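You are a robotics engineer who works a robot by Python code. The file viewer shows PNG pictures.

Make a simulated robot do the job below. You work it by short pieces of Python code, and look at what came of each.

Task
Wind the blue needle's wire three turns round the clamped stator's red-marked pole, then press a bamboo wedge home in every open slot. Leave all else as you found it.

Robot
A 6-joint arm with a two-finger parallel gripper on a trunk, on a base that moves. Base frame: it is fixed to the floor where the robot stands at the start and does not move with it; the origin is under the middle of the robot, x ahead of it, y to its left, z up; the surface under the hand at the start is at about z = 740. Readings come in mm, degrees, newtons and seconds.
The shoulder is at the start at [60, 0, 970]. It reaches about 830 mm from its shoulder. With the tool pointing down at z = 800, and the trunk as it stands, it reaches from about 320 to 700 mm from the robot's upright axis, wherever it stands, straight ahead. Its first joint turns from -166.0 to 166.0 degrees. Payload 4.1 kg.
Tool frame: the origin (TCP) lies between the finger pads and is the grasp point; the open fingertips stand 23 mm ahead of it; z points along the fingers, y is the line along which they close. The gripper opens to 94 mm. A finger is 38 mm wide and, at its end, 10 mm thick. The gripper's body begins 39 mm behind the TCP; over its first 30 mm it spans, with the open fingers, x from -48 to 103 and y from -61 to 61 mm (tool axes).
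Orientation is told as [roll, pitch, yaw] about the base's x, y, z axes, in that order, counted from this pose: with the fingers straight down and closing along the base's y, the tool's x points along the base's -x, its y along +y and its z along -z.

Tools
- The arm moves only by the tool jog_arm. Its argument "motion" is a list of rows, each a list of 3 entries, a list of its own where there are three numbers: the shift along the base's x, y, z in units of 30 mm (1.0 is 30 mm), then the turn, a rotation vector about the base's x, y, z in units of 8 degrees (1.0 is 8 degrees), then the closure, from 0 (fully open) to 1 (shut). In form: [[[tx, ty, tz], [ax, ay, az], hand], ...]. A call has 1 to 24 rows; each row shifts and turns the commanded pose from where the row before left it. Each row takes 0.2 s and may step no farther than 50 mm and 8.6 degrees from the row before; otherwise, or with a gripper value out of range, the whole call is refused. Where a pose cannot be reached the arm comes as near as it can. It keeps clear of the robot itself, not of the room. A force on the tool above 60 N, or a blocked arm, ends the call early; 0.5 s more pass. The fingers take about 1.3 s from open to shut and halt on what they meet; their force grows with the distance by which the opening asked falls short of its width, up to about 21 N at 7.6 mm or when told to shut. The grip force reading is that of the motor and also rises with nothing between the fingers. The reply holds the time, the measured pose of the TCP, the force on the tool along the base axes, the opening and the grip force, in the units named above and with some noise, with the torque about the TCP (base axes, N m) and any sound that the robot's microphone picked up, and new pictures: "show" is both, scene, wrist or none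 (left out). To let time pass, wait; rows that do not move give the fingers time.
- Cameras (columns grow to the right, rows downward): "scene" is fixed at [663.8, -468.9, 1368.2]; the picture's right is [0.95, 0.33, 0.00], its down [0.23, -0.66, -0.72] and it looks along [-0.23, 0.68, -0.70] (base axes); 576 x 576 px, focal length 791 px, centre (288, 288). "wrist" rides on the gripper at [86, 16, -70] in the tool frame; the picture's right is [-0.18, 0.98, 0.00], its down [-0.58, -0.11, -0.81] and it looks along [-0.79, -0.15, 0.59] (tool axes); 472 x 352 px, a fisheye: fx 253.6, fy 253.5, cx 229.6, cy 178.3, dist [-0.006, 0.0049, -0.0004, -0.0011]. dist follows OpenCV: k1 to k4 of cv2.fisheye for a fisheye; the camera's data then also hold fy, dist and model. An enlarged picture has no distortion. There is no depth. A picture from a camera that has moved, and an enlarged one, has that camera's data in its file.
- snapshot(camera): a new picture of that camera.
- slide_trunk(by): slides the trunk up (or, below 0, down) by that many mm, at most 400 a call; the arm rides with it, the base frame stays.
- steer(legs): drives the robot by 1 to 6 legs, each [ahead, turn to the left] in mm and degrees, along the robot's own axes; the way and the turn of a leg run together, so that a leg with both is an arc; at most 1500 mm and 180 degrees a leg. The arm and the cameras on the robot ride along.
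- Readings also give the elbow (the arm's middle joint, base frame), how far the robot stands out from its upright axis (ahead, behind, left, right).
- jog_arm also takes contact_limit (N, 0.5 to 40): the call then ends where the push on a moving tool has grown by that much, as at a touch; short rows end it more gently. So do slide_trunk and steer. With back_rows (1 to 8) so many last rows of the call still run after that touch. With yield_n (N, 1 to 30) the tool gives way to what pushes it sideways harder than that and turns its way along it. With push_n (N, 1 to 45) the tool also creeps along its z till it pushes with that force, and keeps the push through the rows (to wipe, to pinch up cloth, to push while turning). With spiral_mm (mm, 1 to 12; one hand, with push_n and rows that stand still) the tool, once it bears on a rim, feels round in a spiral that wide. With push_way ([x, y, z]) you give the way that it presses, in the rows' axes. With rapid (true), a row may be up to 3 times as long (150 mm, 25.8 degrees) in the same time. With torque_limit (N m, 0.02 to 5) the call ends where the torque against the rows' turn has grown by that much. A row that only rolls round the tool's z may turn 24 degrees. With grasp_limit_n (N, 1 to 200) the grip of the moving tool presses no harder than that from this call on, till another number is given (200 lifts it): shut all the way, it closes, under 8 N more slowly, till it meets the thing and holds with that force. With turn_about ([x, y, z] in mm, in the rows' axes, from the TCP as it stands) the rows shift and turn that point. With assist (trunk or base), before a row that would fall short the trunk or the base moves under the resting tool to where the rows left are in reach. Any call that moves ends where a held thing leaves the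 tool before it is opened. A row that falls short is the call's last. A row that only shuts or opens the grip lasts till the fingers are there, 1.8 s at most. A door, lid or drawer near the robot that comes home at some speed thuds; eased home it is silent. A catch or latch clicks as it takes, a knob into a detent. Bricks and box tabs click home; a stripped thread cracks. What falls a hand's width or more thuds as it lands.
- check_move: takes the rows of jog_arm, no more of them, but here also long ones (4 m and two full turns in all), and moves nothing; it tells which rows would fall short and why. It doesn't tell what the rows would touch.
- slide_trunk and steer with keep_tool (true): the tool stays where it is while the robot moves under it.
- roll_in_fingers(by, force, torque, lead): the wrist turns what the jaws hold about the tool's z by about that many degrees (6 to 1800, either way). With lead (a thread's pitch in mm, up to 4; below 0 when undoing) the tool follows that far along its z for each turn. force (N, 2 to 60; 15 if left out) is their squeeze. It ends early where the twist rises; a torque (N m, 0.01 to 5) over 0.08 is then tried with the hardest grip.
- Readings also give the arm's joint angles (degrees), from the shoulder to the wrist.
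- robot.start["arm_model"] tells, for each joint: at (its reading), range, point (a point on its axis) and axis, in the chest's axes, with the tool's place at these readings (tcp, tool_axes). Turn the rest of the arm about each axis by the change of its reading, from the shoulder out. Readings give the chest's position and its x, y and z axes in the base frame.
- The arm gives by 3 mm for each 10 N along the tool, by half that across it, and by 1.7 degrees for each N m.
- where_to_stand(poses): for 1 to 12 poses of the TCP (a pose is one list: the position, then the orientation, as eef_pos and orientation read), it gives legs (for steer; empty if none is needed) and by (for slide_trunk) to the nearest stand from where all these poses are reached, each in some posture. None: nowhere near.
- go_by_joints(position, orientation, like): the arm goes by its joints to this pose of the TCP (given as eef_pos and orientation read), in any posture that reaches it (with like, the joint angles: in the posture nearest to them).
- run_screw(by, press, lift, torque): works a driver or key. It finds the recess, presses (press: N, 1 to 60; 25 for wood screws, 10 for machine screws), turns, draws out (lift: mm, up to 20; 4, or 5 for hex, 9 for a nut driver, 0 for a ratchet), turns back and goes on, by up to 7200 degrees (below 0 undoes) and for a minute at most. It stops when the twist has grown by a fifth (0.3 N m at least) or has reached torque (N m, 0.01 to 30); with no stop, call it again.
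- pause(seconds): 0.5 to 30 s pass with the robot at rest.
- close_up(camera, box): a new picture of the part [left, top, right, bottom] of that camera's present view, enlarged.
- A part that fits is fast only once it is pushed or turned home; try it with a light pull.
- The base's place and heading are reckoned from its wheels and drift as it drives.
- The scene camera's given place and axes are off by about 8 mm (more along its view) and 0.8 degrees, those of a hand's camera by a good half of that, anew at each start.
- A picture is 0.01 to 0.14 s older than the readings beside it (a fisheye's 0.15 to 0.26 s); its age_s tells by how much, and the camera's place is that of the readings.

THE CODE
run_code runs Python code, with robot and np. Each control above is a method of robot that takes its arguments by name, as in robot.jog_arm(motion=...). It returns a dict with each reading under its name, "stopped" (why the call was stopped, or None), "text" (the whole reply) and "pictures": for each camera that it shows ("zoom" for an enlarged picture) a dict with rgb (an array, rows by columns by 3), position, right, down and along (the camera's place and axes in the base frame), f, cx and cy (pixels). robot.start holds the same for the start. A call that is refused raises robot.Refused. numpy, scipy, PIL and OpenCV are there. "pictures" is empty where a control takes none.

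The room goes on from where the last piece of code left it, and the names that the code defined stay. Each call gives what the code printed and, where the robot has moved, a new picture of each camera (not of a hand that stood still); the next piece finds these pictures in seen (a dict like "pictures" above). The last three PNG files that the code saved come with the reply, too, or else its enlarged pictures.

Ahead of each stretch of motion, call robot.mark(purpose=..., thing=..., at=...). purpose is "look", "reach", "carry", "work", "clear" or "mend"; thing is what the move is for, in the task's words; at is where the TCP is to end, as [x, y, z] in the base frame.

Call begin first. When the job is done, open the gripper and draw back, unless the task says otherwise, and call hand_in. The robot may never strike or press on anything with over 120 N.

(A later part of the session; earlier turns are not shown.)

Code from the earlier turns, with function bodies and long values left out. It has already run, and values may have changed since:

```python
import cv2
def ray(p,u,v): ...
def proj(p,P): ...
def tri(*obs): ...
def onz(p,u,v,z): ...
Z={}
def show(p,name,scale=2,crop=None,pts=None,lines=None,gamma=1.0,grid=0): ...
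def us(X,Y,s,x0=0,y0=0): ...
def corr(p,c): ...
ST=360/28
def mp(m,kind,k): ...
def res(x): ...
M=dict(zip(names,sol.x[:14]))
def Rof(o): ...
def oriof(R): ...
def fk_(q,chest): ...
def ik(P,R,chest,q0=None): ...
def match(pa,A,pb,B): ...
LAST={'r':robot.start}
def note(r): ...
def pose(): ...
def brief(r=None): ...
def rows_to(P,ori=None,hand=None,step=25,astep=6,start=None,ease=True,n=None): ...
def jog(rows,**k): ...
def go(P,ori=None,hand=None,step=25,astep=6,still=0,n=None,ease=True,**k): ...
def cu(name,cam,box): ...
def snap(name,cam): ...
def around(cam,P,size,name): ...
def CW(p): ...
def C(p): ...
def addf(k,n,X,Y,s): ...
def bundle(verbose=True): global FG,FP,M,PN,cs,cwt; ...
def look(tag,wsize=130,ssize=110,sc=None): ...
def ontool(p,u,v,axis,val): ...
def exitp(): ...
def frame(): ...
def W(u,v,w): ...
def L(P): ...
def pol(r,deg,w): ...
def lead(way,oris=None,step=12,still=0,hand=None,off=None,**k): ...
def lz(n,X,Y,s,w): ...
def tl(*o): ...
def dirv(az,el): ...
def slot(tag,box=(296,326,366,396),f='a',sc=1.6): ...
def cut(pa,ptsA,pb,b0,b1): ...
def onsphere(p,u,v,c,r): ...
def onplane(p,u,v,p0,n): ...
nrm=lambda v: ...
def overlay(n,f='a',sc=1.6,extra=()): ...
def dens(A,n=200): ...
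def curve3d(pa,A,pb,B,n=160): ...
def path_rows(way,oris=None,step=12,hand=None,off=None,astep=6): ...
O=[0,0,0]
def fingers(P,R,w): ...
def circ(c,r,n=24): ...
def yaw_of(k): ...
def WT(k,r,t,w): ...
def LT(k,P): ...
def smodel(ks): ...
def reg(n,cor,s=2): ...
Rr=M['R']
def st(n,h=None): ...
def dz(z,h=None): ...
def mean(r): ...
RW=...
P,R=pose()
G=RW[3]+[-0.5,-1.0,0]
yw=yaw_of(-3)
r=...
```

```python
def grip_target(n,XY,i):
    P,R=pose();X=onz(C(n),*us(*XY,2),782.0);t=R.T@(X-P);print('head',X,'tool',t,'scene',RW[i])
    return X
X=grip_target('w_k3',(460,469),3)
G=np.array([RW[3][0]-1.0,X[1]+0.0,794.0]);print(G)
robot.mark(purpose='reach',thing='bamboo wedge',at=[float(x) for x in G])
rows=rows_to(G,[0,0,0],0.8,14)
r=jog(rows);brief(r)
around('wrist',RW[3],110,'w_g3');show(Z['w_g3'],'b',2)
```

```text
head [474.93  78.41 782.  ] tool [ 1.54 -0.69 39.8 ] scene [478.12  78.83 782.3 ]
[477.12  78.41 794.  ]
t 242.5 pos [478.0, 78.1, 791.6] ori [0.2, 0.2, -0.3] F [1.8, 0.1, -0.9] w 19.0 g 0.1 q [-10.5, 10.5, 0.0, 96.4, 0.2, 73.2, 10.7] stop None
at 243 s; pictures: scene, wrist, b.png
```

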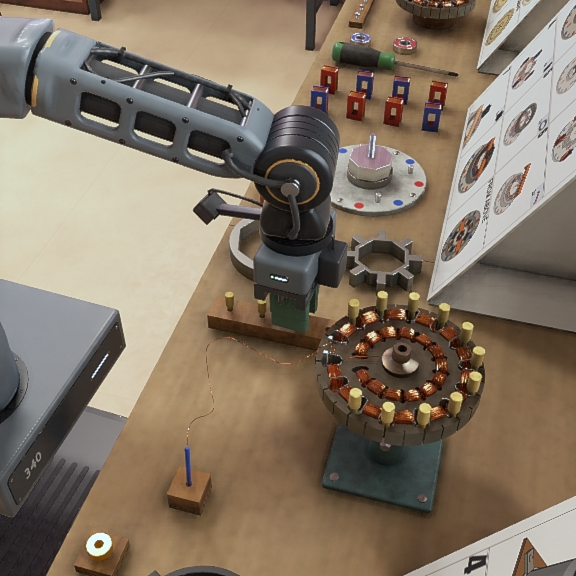

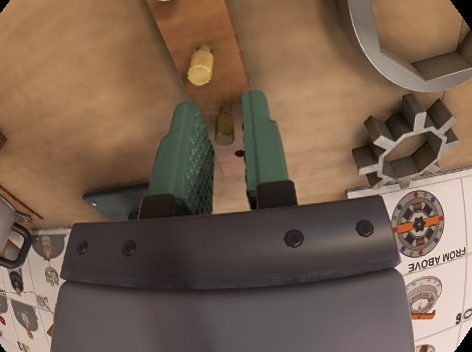

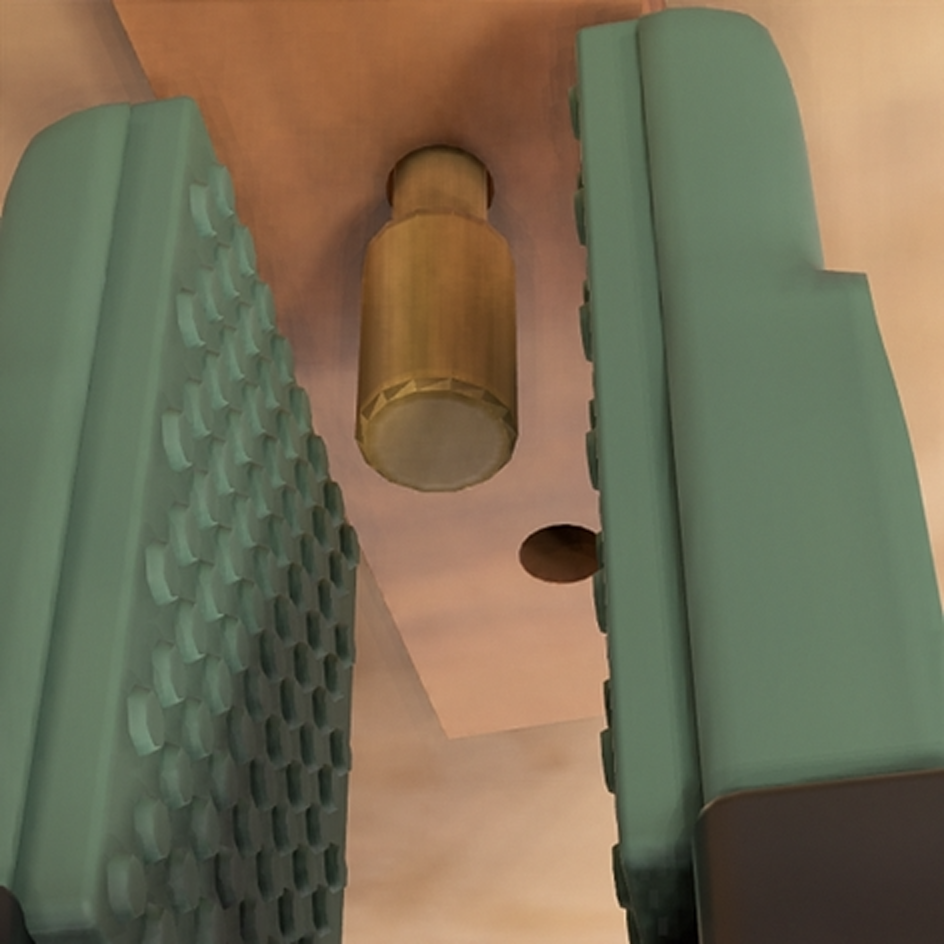

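```python
r=jog(dz(3.0,0.8)+st(1,1.0));brief(r)
around('wrist',RW[3],110,'w_g3');show(Z['w_g3'],'c',2)
print('head in tool',ontool('w_g4',*us(443,570,2),0,0))
k=-1;T=pol(61.3,k*ST,0);yw=yaw_of(k)
robot.mark(purpose='carry',thing='bamboo wedge',at=[float(T[0]),float(T[1]),907.0])
P,R=pose()
r=lead([[P[0],P[1],P[2]+14],[P[0],P[1],P[2]+30],[492,54,895],[528,-6,938],[T[0]-.8,T[1]+.6,936]],[[0,0,0],[0,0,0],[0,0,yw*.3],[0,0,yw*.85],[0,0,yw]],step=18,off=O)
around('wrist',T+[0,0,10],110,'w_h5');show(Z['w_h5'],'a',2,gamma=.8)
around('scene',T+[0,0,10],64,'s_h5');q=C('s_h5');show(Z['s_h5'],'b',1.6,gamma=.8,lines=[proj(q,l) for l in smodel([-5,-3,-1,1,3])])
```

```text
t 243.4 pos [477.5, 79.7, 796.4] ori [0.2, 0.1, -0.3] F [0.3, 0.6, 0.6] w 8.1 g 20.6 q [-10.6, 10.4, 0.0, 96.0, 0.2, 73.7, 10.8] stop None
head in tool [ 0.   -1.46 11.05]
t 246.5 pos [546.8, -29.6, 935.6] ori [-0.1, 0.0, -8.8] F [0.4, -0.5, -0.1] w 8.1 g 20.8 q [3.5, 26.1, 0.0, 50.1, 0.0, 103.9, 5.3] stop None
exit local [41.16 -8.2  63.78] base [566.57 -32.66 937.6 ]
at 246 s; pictures: scene, wrist, c.png, a.png, b.png
```

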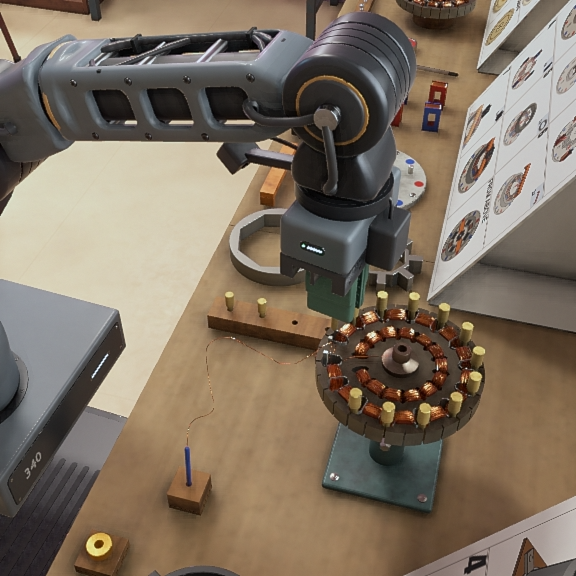

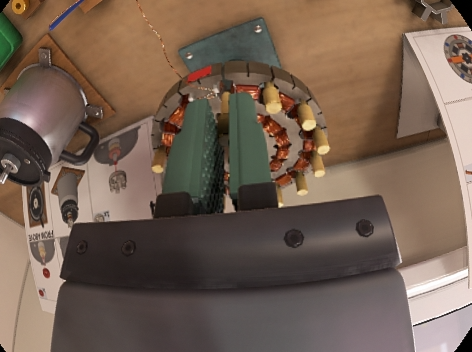

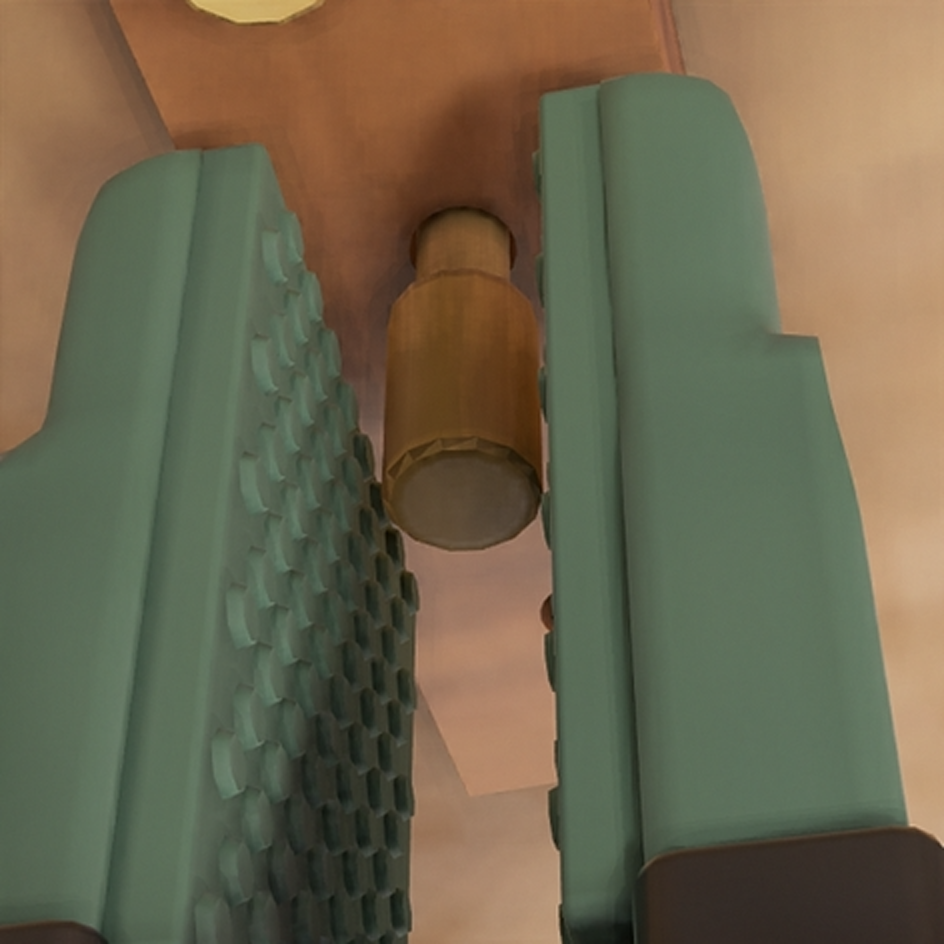

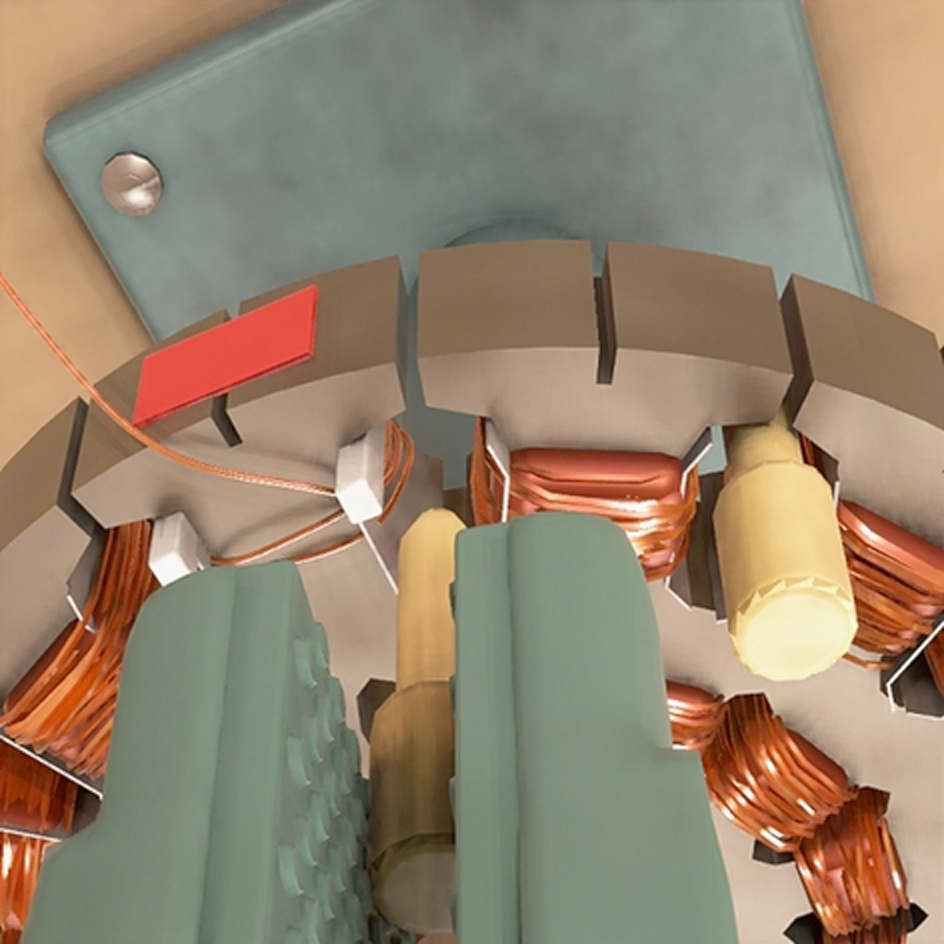

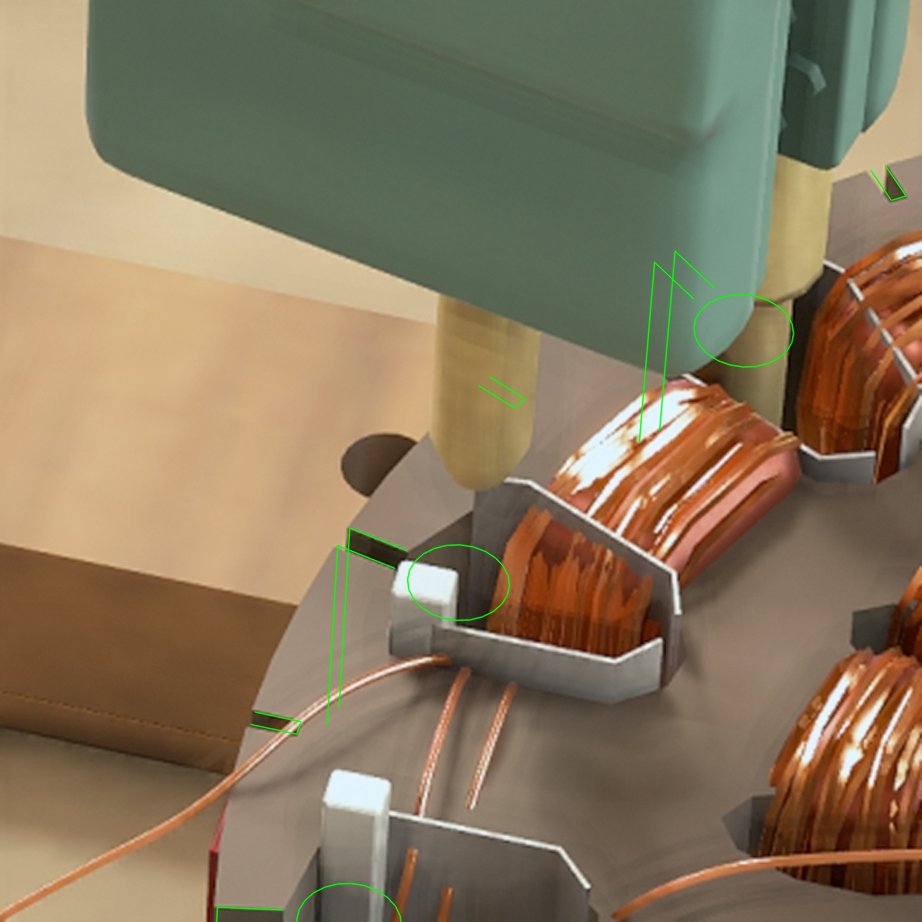

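```python
around('wrist',T+[0,0,10],110,'w_h6');around('scene',T+[0,0,10],64,'s_h6')
print(np.abs(Z['w_h6']['rgb'].astype(float)-Z['w_h5']['rgb']).mean(),cv2.phaseCorrelate(Z['w_h5']['rgb'][:250,:,1].astype(float),Z['w_h6']['rgb'][:250,:,1].astype(float)))
q=reg('w_h5',[(WT(-1,Rr,0,0),409,362),(WT(-1,M['rsi'],0,0),415,408),(WT(-1,Rr,0,-16),409,253),(WT(-2,M['rni'],0,0),604,383),(WT(0,M['rni'],0,0),235,444),(WT(-3,Rr,0,0),801,378),(WT(1,Rr,0,0),64,495)])
X,e=tri((q,*us(437,523,2)),(C('s_h5'),*us(479,472,1.6)));print(X,e,LT(-1,X))
show(Z['w_h6'],'a',2,lines=[proj(q,l) for l in smodel([-5,-3,-1,1])]+[proj(q,circ(X,1.5)),proj(q,circ(X+[0,0,3],3)),proj(q,circ(X+[0,0,24],4.5)),proj(q,circ(X+[0,0,39],4.5)),proj(q,circ(WT(-3,61.3,0,19.9),4.5))],gamma=.8)
q2=C('s_h6');show(Z['s_h6'],'b',1.6,lines=[proj(q2,circ(X,1.5)),proj(q2,circ(X+[0,0,3],3)),proj(q2,circ(X+[0,0,12],3))],gamma=.8)
```

```text
2.4257591807909606 ((-0.006851559086982206, -0.010950892170995985), 0.9911005928127957)
reg [ 0.11  3.02  0.77  0.03 -0.1   0.35] res 0.25659593780309087
[548.37 -27.72 882.97] [0.09, 0.09] [60.7  -0.83  9.15]
at 246 s; pictures: a.png, b.png
```

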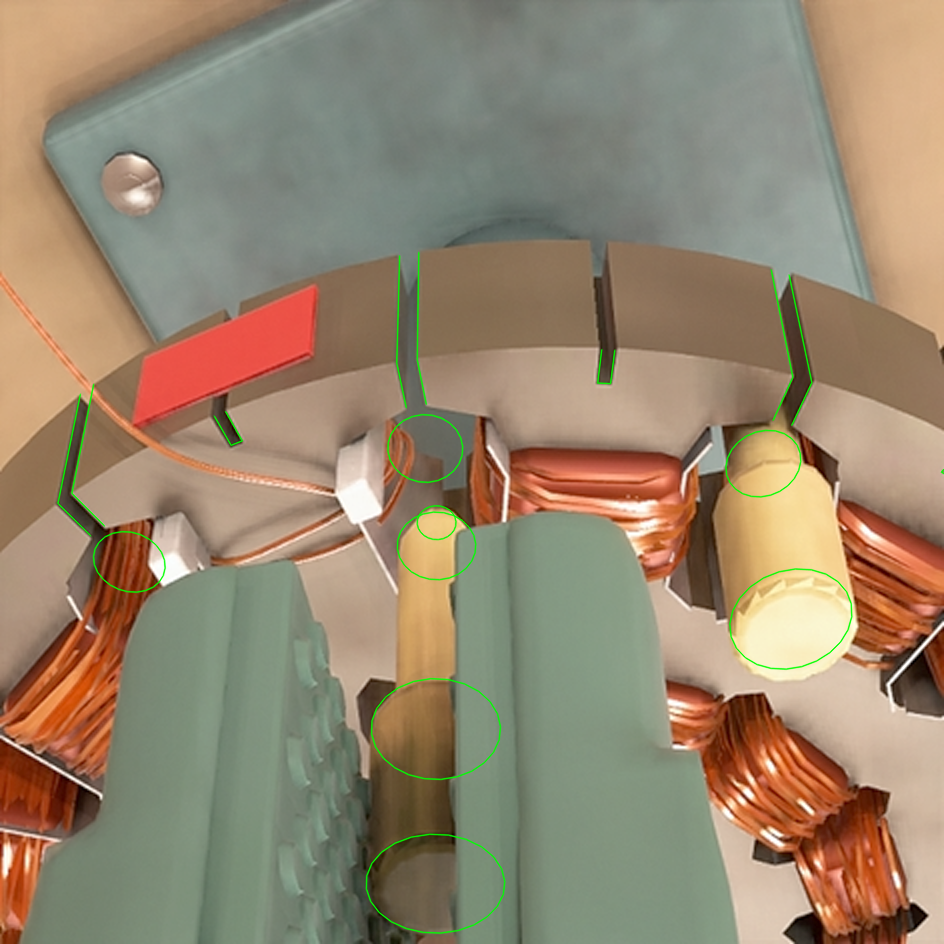

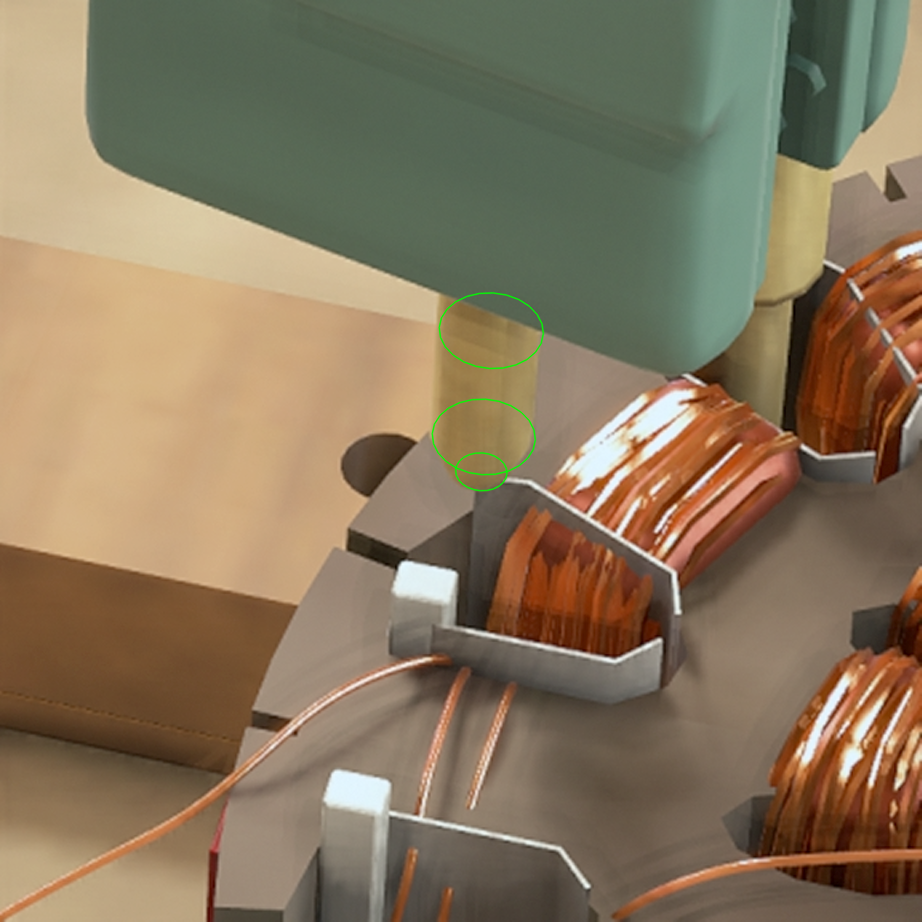

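```python
def press(k,X,extra=4.0,t=0.0):
    P,R=pose();l=LT(k,X);d=WT(k,61.3,t,l[2])-X;d[2]=0;D=l[2]+19+extra
    robot.mark(purpose='work',thing='bamboo wedge',at=[float(P[0]+d[0]),float(P[1]+d[1]),float(P[2]-l[2]-19)])
    n=int(np.ceil(D/3.2));s=D/n
    rows=[[list(map(float,(d*f+[0,0,-s])/30)),[0,0,0],1.0] for f in [.7,.3]+[0]*(n-2)]+st(2)
    r=jog(rows,contact_limit=13);brief(r);print(mean(r),'sank',P[2]-r['eef_pos'][2],'expected',l[2]+19);return r
r=press(-1,X,t=-0.2)
around('wrist',T+[0,0,5],110,'w_h7');show(Z['w_h7'],'a',2,gamma=.8)
```

```text
t 249.2 pos [546.9, -28.2, 907.0] ori [0.0, -0.3, -8.8] F [2.4, 0.3, 6.9] w 8.1 g 21.3 q [3.5, 23.4, 0.0, 59.2, 0.0, 97.1, 5.3] stop None
['mean force: [1.93, 0.72, 7.78]', 'heard: snap'] sank 28.600000000000023 expected 28.147462845259156
at 249 s; pictures: scene, wrist, a.png
```

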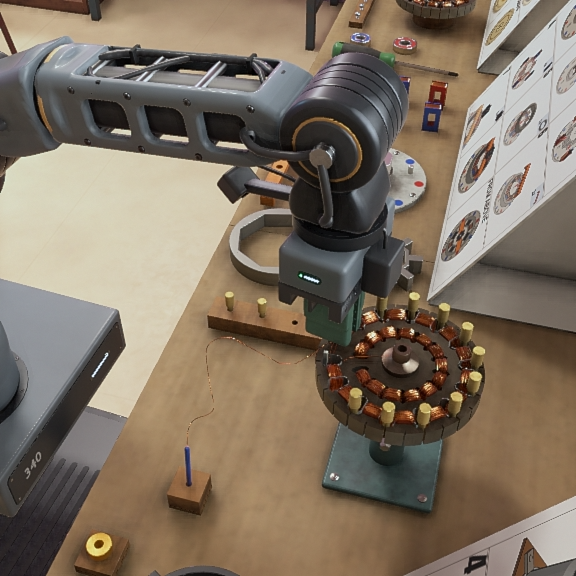

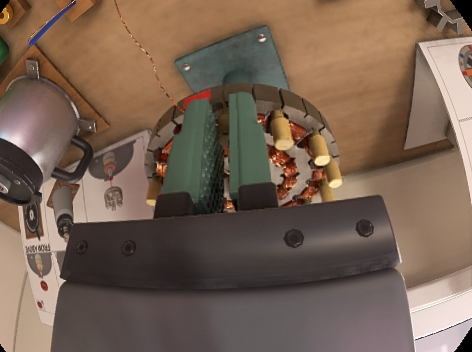

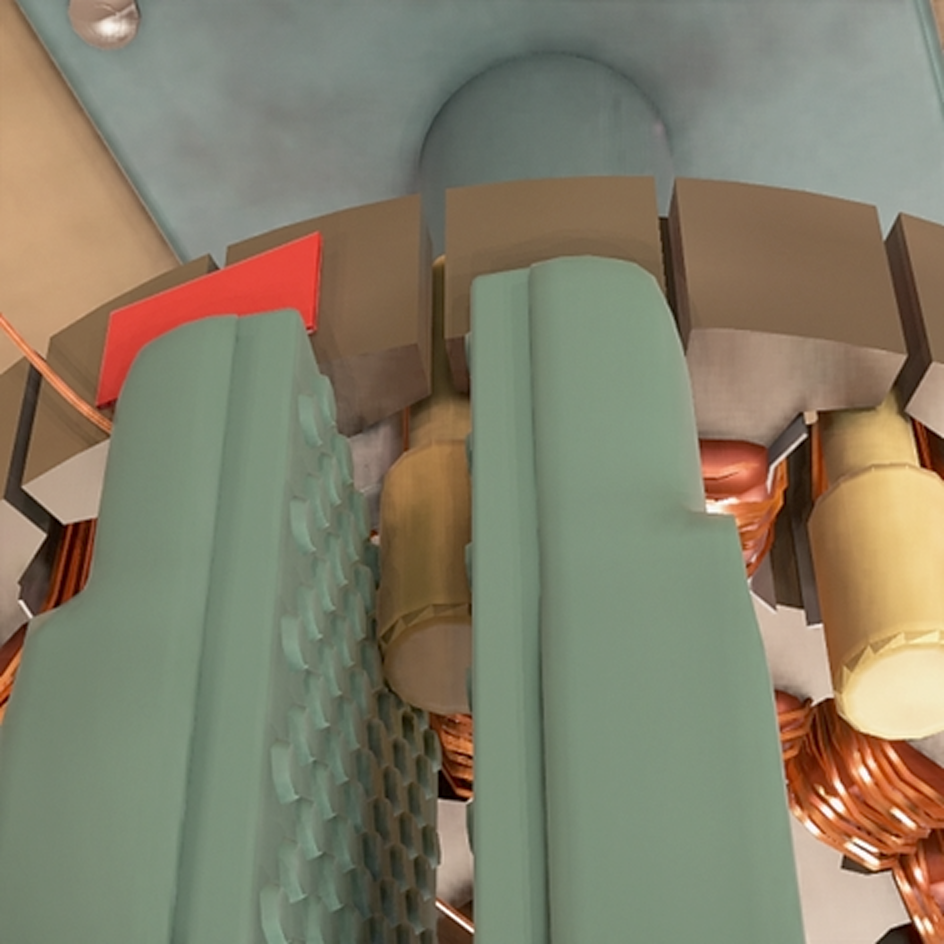

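```python
r=jog(dz(-2.2)+dz(-2.2)+st(2),contact_limit=16);brief(r);print(mean(r))
around('wrist',T+[0,0,5],110,'w_h8');around('wrist',T+[0,0,5],110,'w_h8');show(Z['w_h8'],'a',2,gamma=.8)
```

```text
t 250.2 pos [546.4, -30.0, 905.3] ori [0.2, -0.4, -8.8] F [1.0, 1.8, 13.6] w 8.1 g 20.9 q [3.5, 23.3, 0.0, 59.7, 0.1, 96.6, 5.3] stop None
['mean force: [0.96, 2.07, 13.08]']
at 250 s; pictures: scene, wrist, a.png
```

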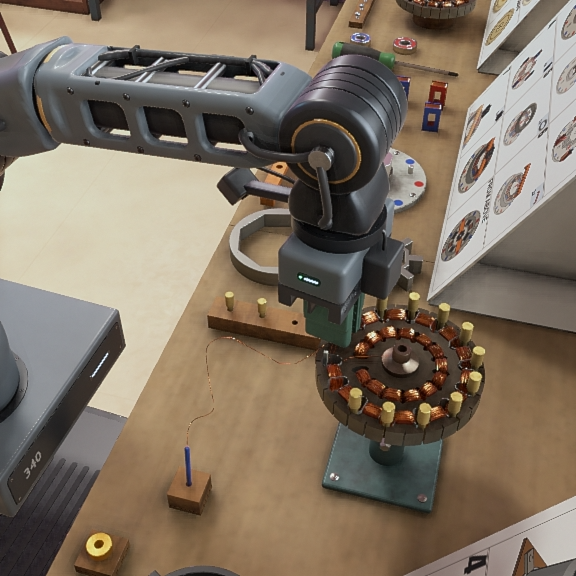

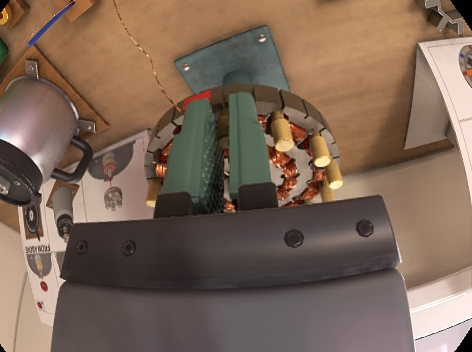

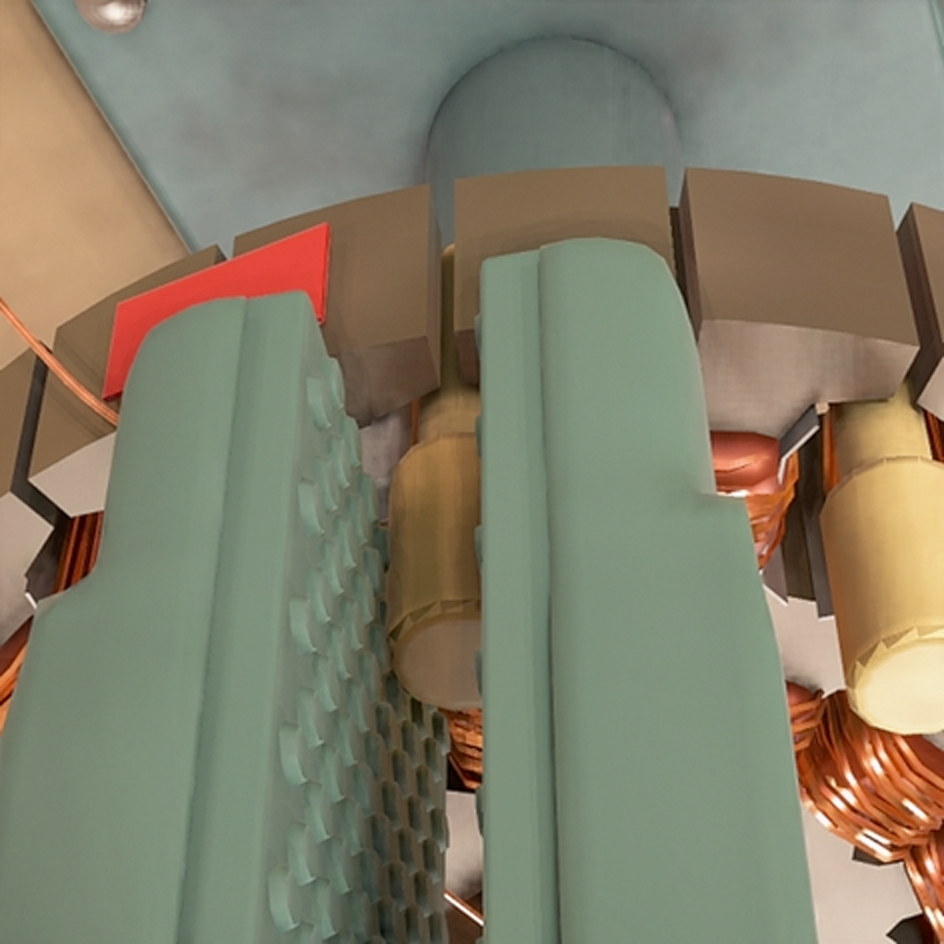

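```python
r=jog(dz(2.8)+dz(2.6)+dz(1.8)+st(2));brief(r);print(mean(r))
```

```text
t 251.3 pos [546.6, -30.0, 905.3] ori [-0.2, 0.1, -8.7] F [-1.2, 0.3, -2.3] w 8.1 g 21.3 q [3.4, 23.6, 0.0, 59.1, -0.1, 97.4, 5.4] stop None
['mean force: [-0.2, 0.29, -2.19]']
at 251 s; pictures: scene, wrist
```

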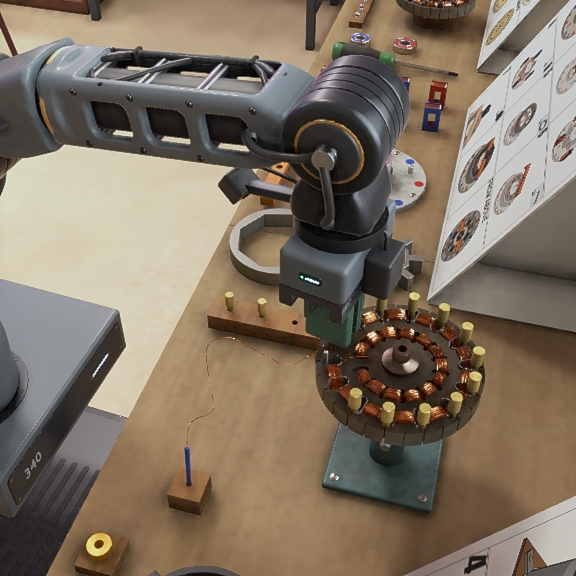

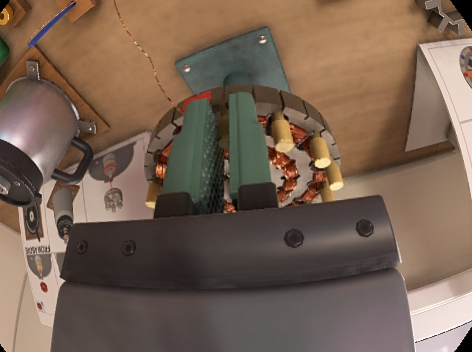

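```python
r=jog(dz(0.8)+st(2));brief(r);print(mean(r))
def to_rack(k,i):
    P,R=pose();yw=yaw_of(k)
    robot.mark(purpose='clear',thing='bamboo wedge',at=[float(P[0]),float(P[1]),926.0])
    r=jog([[[0,0,0],[0,0,0],0.835]]);brief(r)
    G=RW[i]+[-0.5,-1.0,0]
    robot.mark(purpose='reach',thing='bamboo wedge',at=[float(G[0]),float(G[1]),794.5])
    P,R=pose();e=(G-P);e[2]=0
    way=[P+[0,0,18],P+e*.13+[0,0,26],np.r_[(P+e*.74)[:2],905],[G[0]+1,G[1]-.5,846],[G[0],G[1],817]]
    r=lead(way,[[0,0,yw],[0,0,yw*.9],[0,0,yw*.25],[0,0,0],[0,0,0]],step=20,off=O,hand=0.8)
    for _ in range(2): around('wrist',RW[i],110,'w_k%d'%i)
    show(Z['w_k%d'%i],'b',2)
    around('scene',RW[i]+[0,0,10],64,'s_k%d'%i);P,R=pose();q=C('s_k%d'%i)
    show(Z['s_k%d'%i],'c',1.6,lines=[proj(q,np.array(l)) for l in fingers(P,R,r['width'])])
    around('scene',W(55,0,5),90,'s_c%d'%i);show(Z['s_c%d'%i],'a',1.6,gamma=.8)
if r['force'][2]<-2 and r['eef_pos'][2]<908: to_rack(-1,2)
print(LAST['r']['chest position'])
```

```text
t 252.0 pos [546.7, -30.0, 905.3] ori [0.0, 0.3, -8.9] F [-1.4, 1.5, -5.2] w 8.1 g 21.1 q [3.5, 23.7, 0.0, 59.0, 0.0, 97.6, 5.3] stop None
['mean force: [-1.86, 1.55, -5.03]']
t 253.2 pos [546.7, -30.1, 905.3] ori [0.0, 0.2, -8.9] F [-0.1, 0.5, 0.8] w 15.1 g 0.1 q [3.4, 23.7, 0.0, 59.1, 0.0, 97.5, 5.4] stop None
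t 256.3 pos [441.7, 76.9, 818.9] ori [-0.3, -0.3, -0.1] F [-0.2, -0.1, -0.7] w 19.0 g 0.0 q [-11.3, 3.0, 0.0, 101.2, -0.3, 75.5, 11.5] stop None
exit local [ 138.66 -124.34  -52.82] base [461.69  76.88 821.  ]
[-0.4, -0.4, 732.5]
at 256 s; pictures: scene, wrist, b.png, c.png, a.png
```

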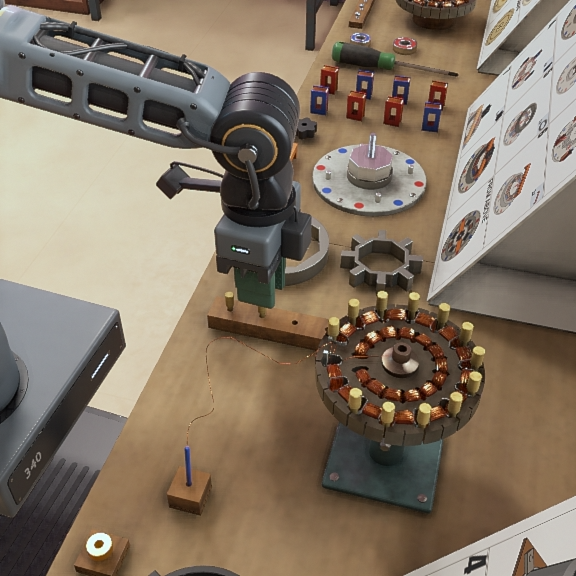

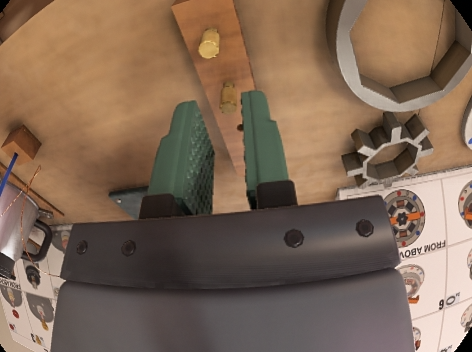

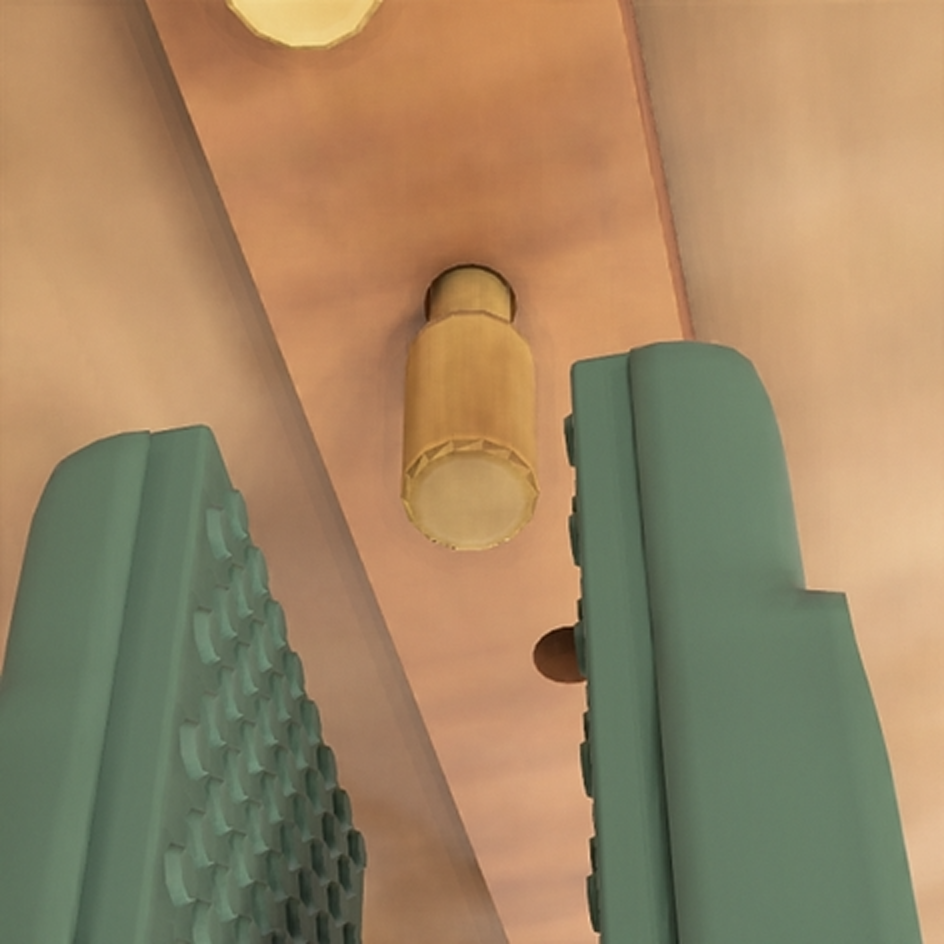

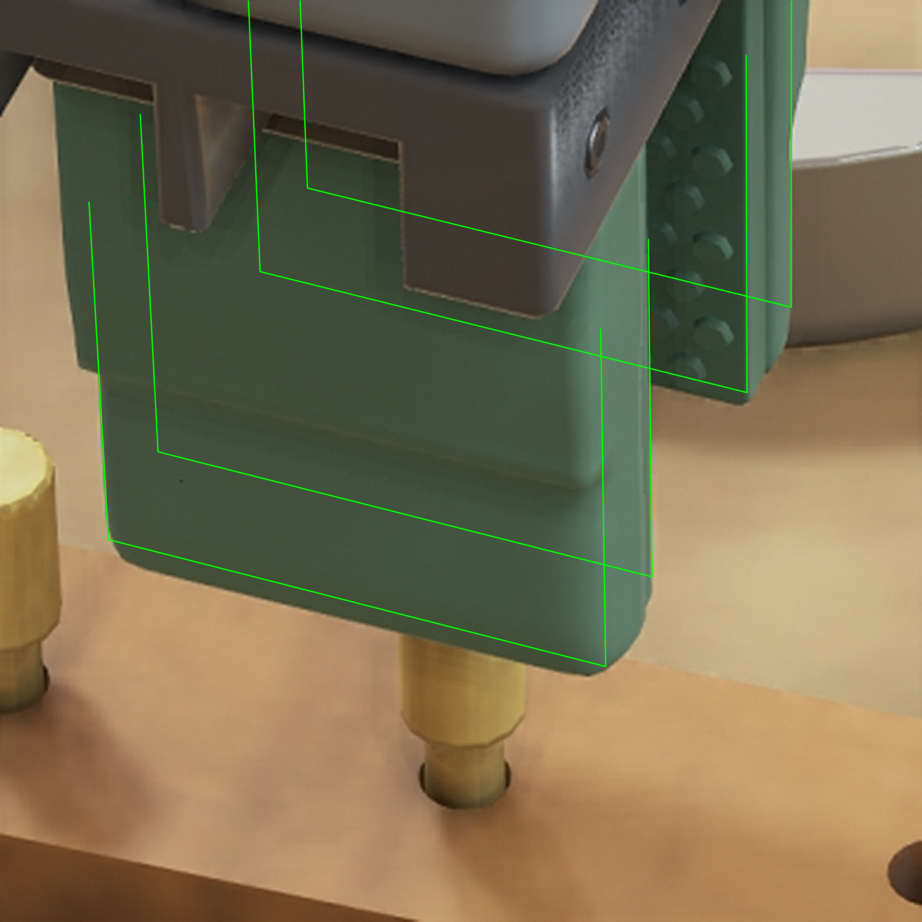

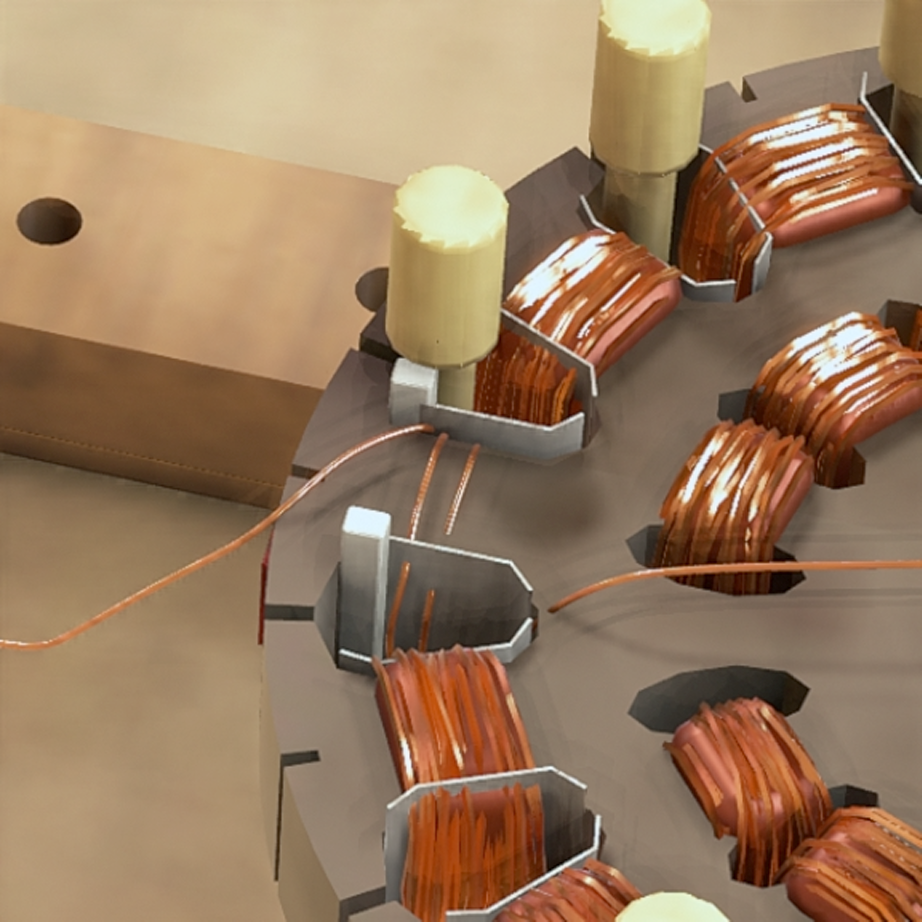

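```python
X=grip_target('w_k2',(470,496),2)
P,R=pose()
G=np.array([RW[2][0]-.3,X[1]+0.2,796.0]);print(G,G-P)
robot.mark(purpose='reach',thing='bamboo wedge',at=[float(x) for x in G])
r=jog(rows_to(G,[0,0,0],0.8,14)+st(1,1.0));brief(r)
for _ in range(2): around('wrist',RW[2],110,'w_g2')
show(Z['w_g2'],'c',2)
```

```text
head [441.06  76.75 782.  ] tool [ 0.83  0.04 36.9 ] scene [442.26  76.62 782.3 ]
[441.96  76.95 796.  ] [  0.26   0.05 -22.9 ]
t 258.1 pos [442.4, 75.6, 796.1] ori [0.0, 0.2, 0.0] F [0.3, 0.5, 0.6] w 8.4 g 20.4 q [-11.1, 4.1, 0.0, 103.7, 0.1, 72.4, 11.2] stop None
at 258 s; pictures: scene, wrist, c.png
```

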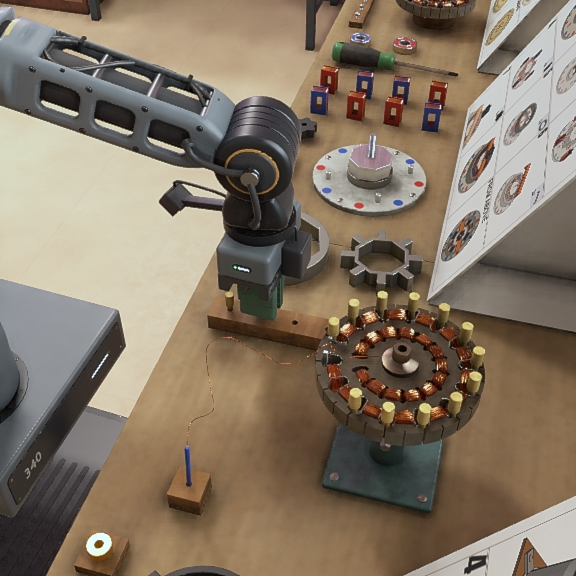

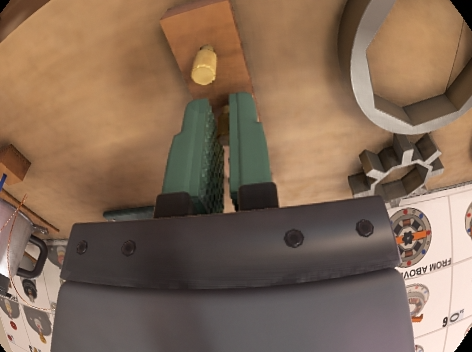

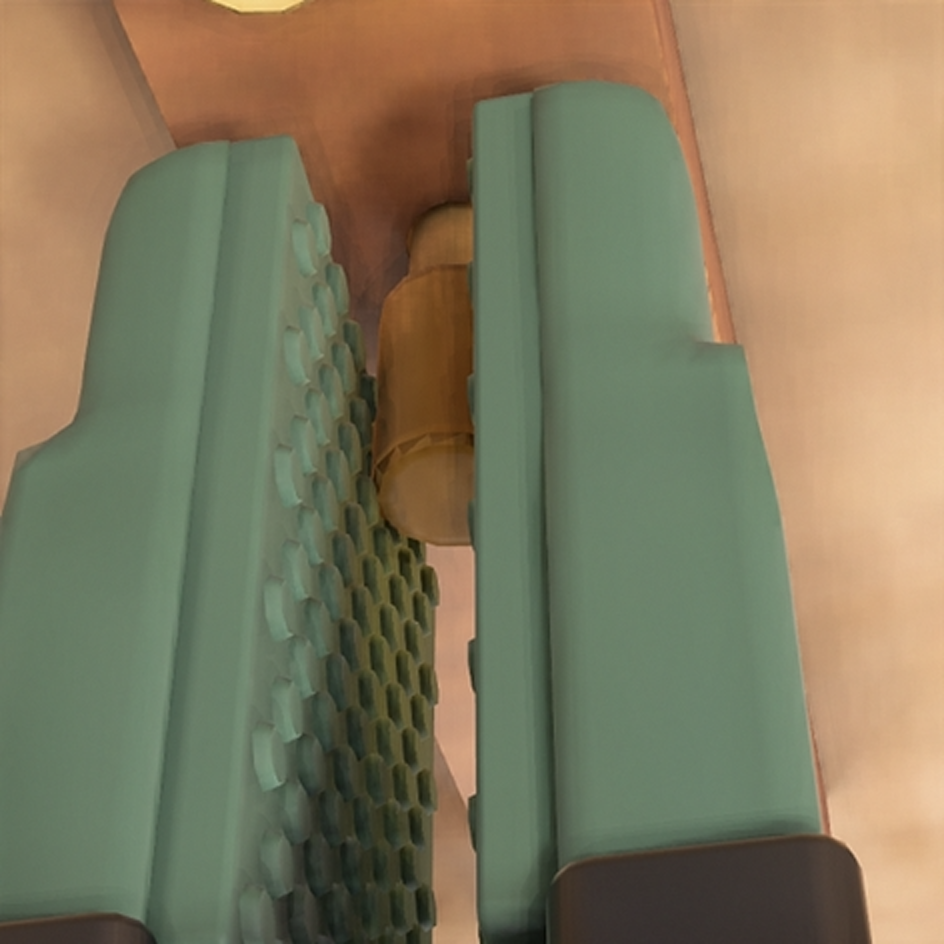

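```python
k=1;T=pol(61.3,k*ST,0);yw=yaw_of(k)
robot.mark(purpose='carry',thing='bamboo wedge',at=[float(T[0]),float(T[1]),907.0])
P,R=pose()
r=lead([[P[0],P[1],P[2]+14],[P[0],P[1],P[2]+30],[462,48,902],[508,-30,941],[T[0]-.5,T[1]-.5,937]],[[0,0,0],[0,0,0],[0,0,yw*.25],[0,0,yw*.75],[0,0,yw]],step=20,off=O)
for _ in range(2): around('wrist',T+[0,0,10],110,'w_h9')
show(Z['w_h9'],'a',2,gamma=.8)
around('scene',T+[0,0,10],64,'s_h9');q=C('s_h9');show(Z['s_h9'],'b',1.6,gamma=.8,lines=[proj(q,l) for l in smodel([-1,1,3,5])])
```

```text
t 261.6 pos [549.1, -55.8, 937.5] ori [0.3, 0.0, 16.8] F [-0.7, -0.4, -0.5] w 8.4 g 21.4 q [6.6, 27.5, 0.0, 47.5, 0.2, 105.1, -23.3] stop None
exit local [40.61  9.25 65.68] base [568.25 -50.03 939.5 ]
at 262 s; pictures: scene, wrist, a.png, b.png
```

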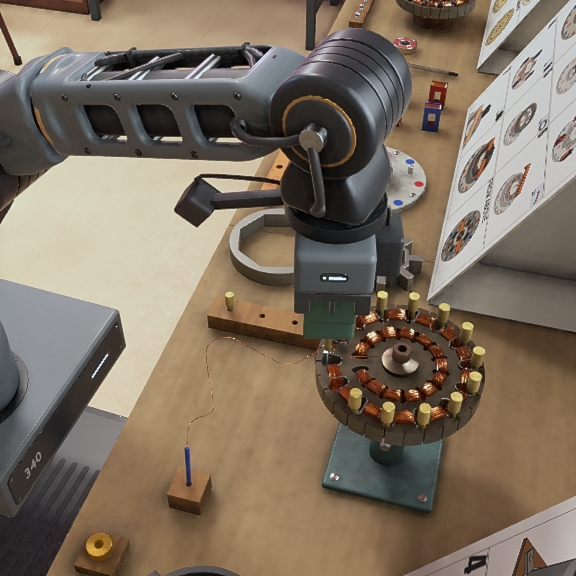

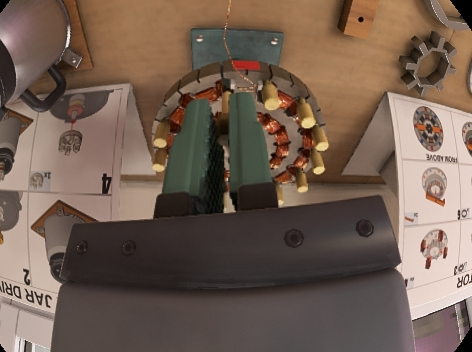

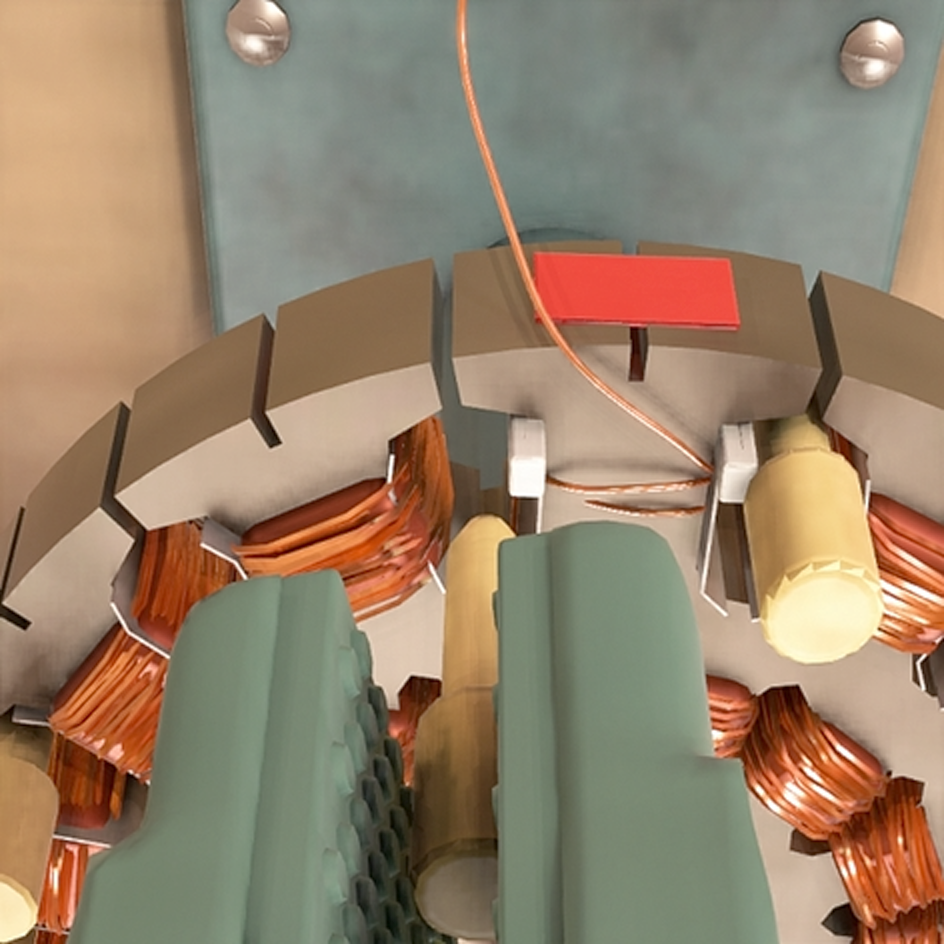

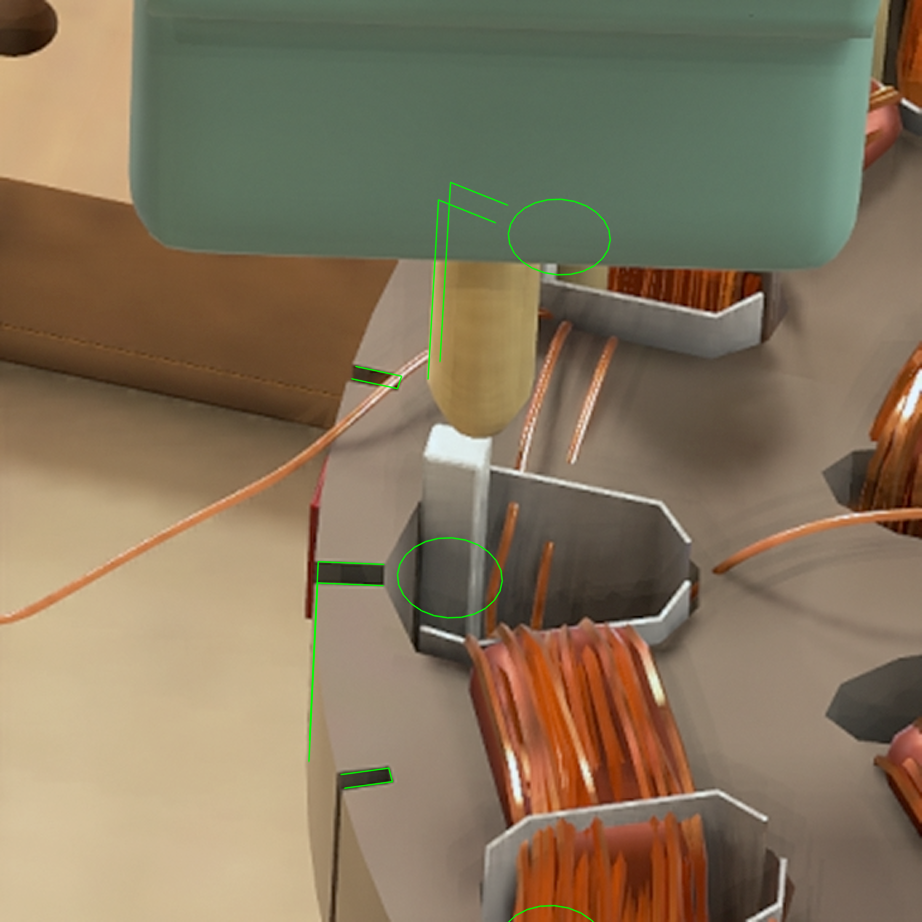

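```python
q=reg('w_h9',[(WT(1,Rr,0,0),442,362),(WT(1,M['rsi'],0,0),451,407),(WT(1,Rr,0,-16),443,256),(WT(0,M['rni'],0,0),636,380),(WT(2,M['rni'],0,0),274,446),(WT(-1,Rr,0,0),831,372),(WT(3,Rr,0,0),108,501)])
X,e=tri((q,*us(486,530,2)),(C('s_h9'),*us(481,418,1.6)));print(X,e,LT(1,X))
show(Z['w_h9'],'a',2,lines=[proj(q,l) for l in smodel([-1,1,3,5])]+[proj(q,circ(X,1.5)),proj(q,circ(X+[0,0,3],3)),proj(q,circ(X+[0,0,24],4.5)),proj(q,circ(X+[0,0,39],4.5)),proj(q,circ(WT(-1,61.3,0,19.9),4.5))],gamma=.8)
q2=C('s_h9');show(Z['s_h9'],'b',1.6,lines=[proj(q2,circ(X,1.5)),proj(q2,circ(X+[0,0,3],3)),proj(q2,circ(X+[0,0,12],3))],gamma=.8)
```

```text
reg [-1.2   1.07  1.34  0.16 -0.02 -0.22] res 0.15081281761096607
[549.76 -53.35 884.82] [0.48, 0.48] [60.32 -2.12 10.99]
at 262 s; pictures: a.png, b.png
```

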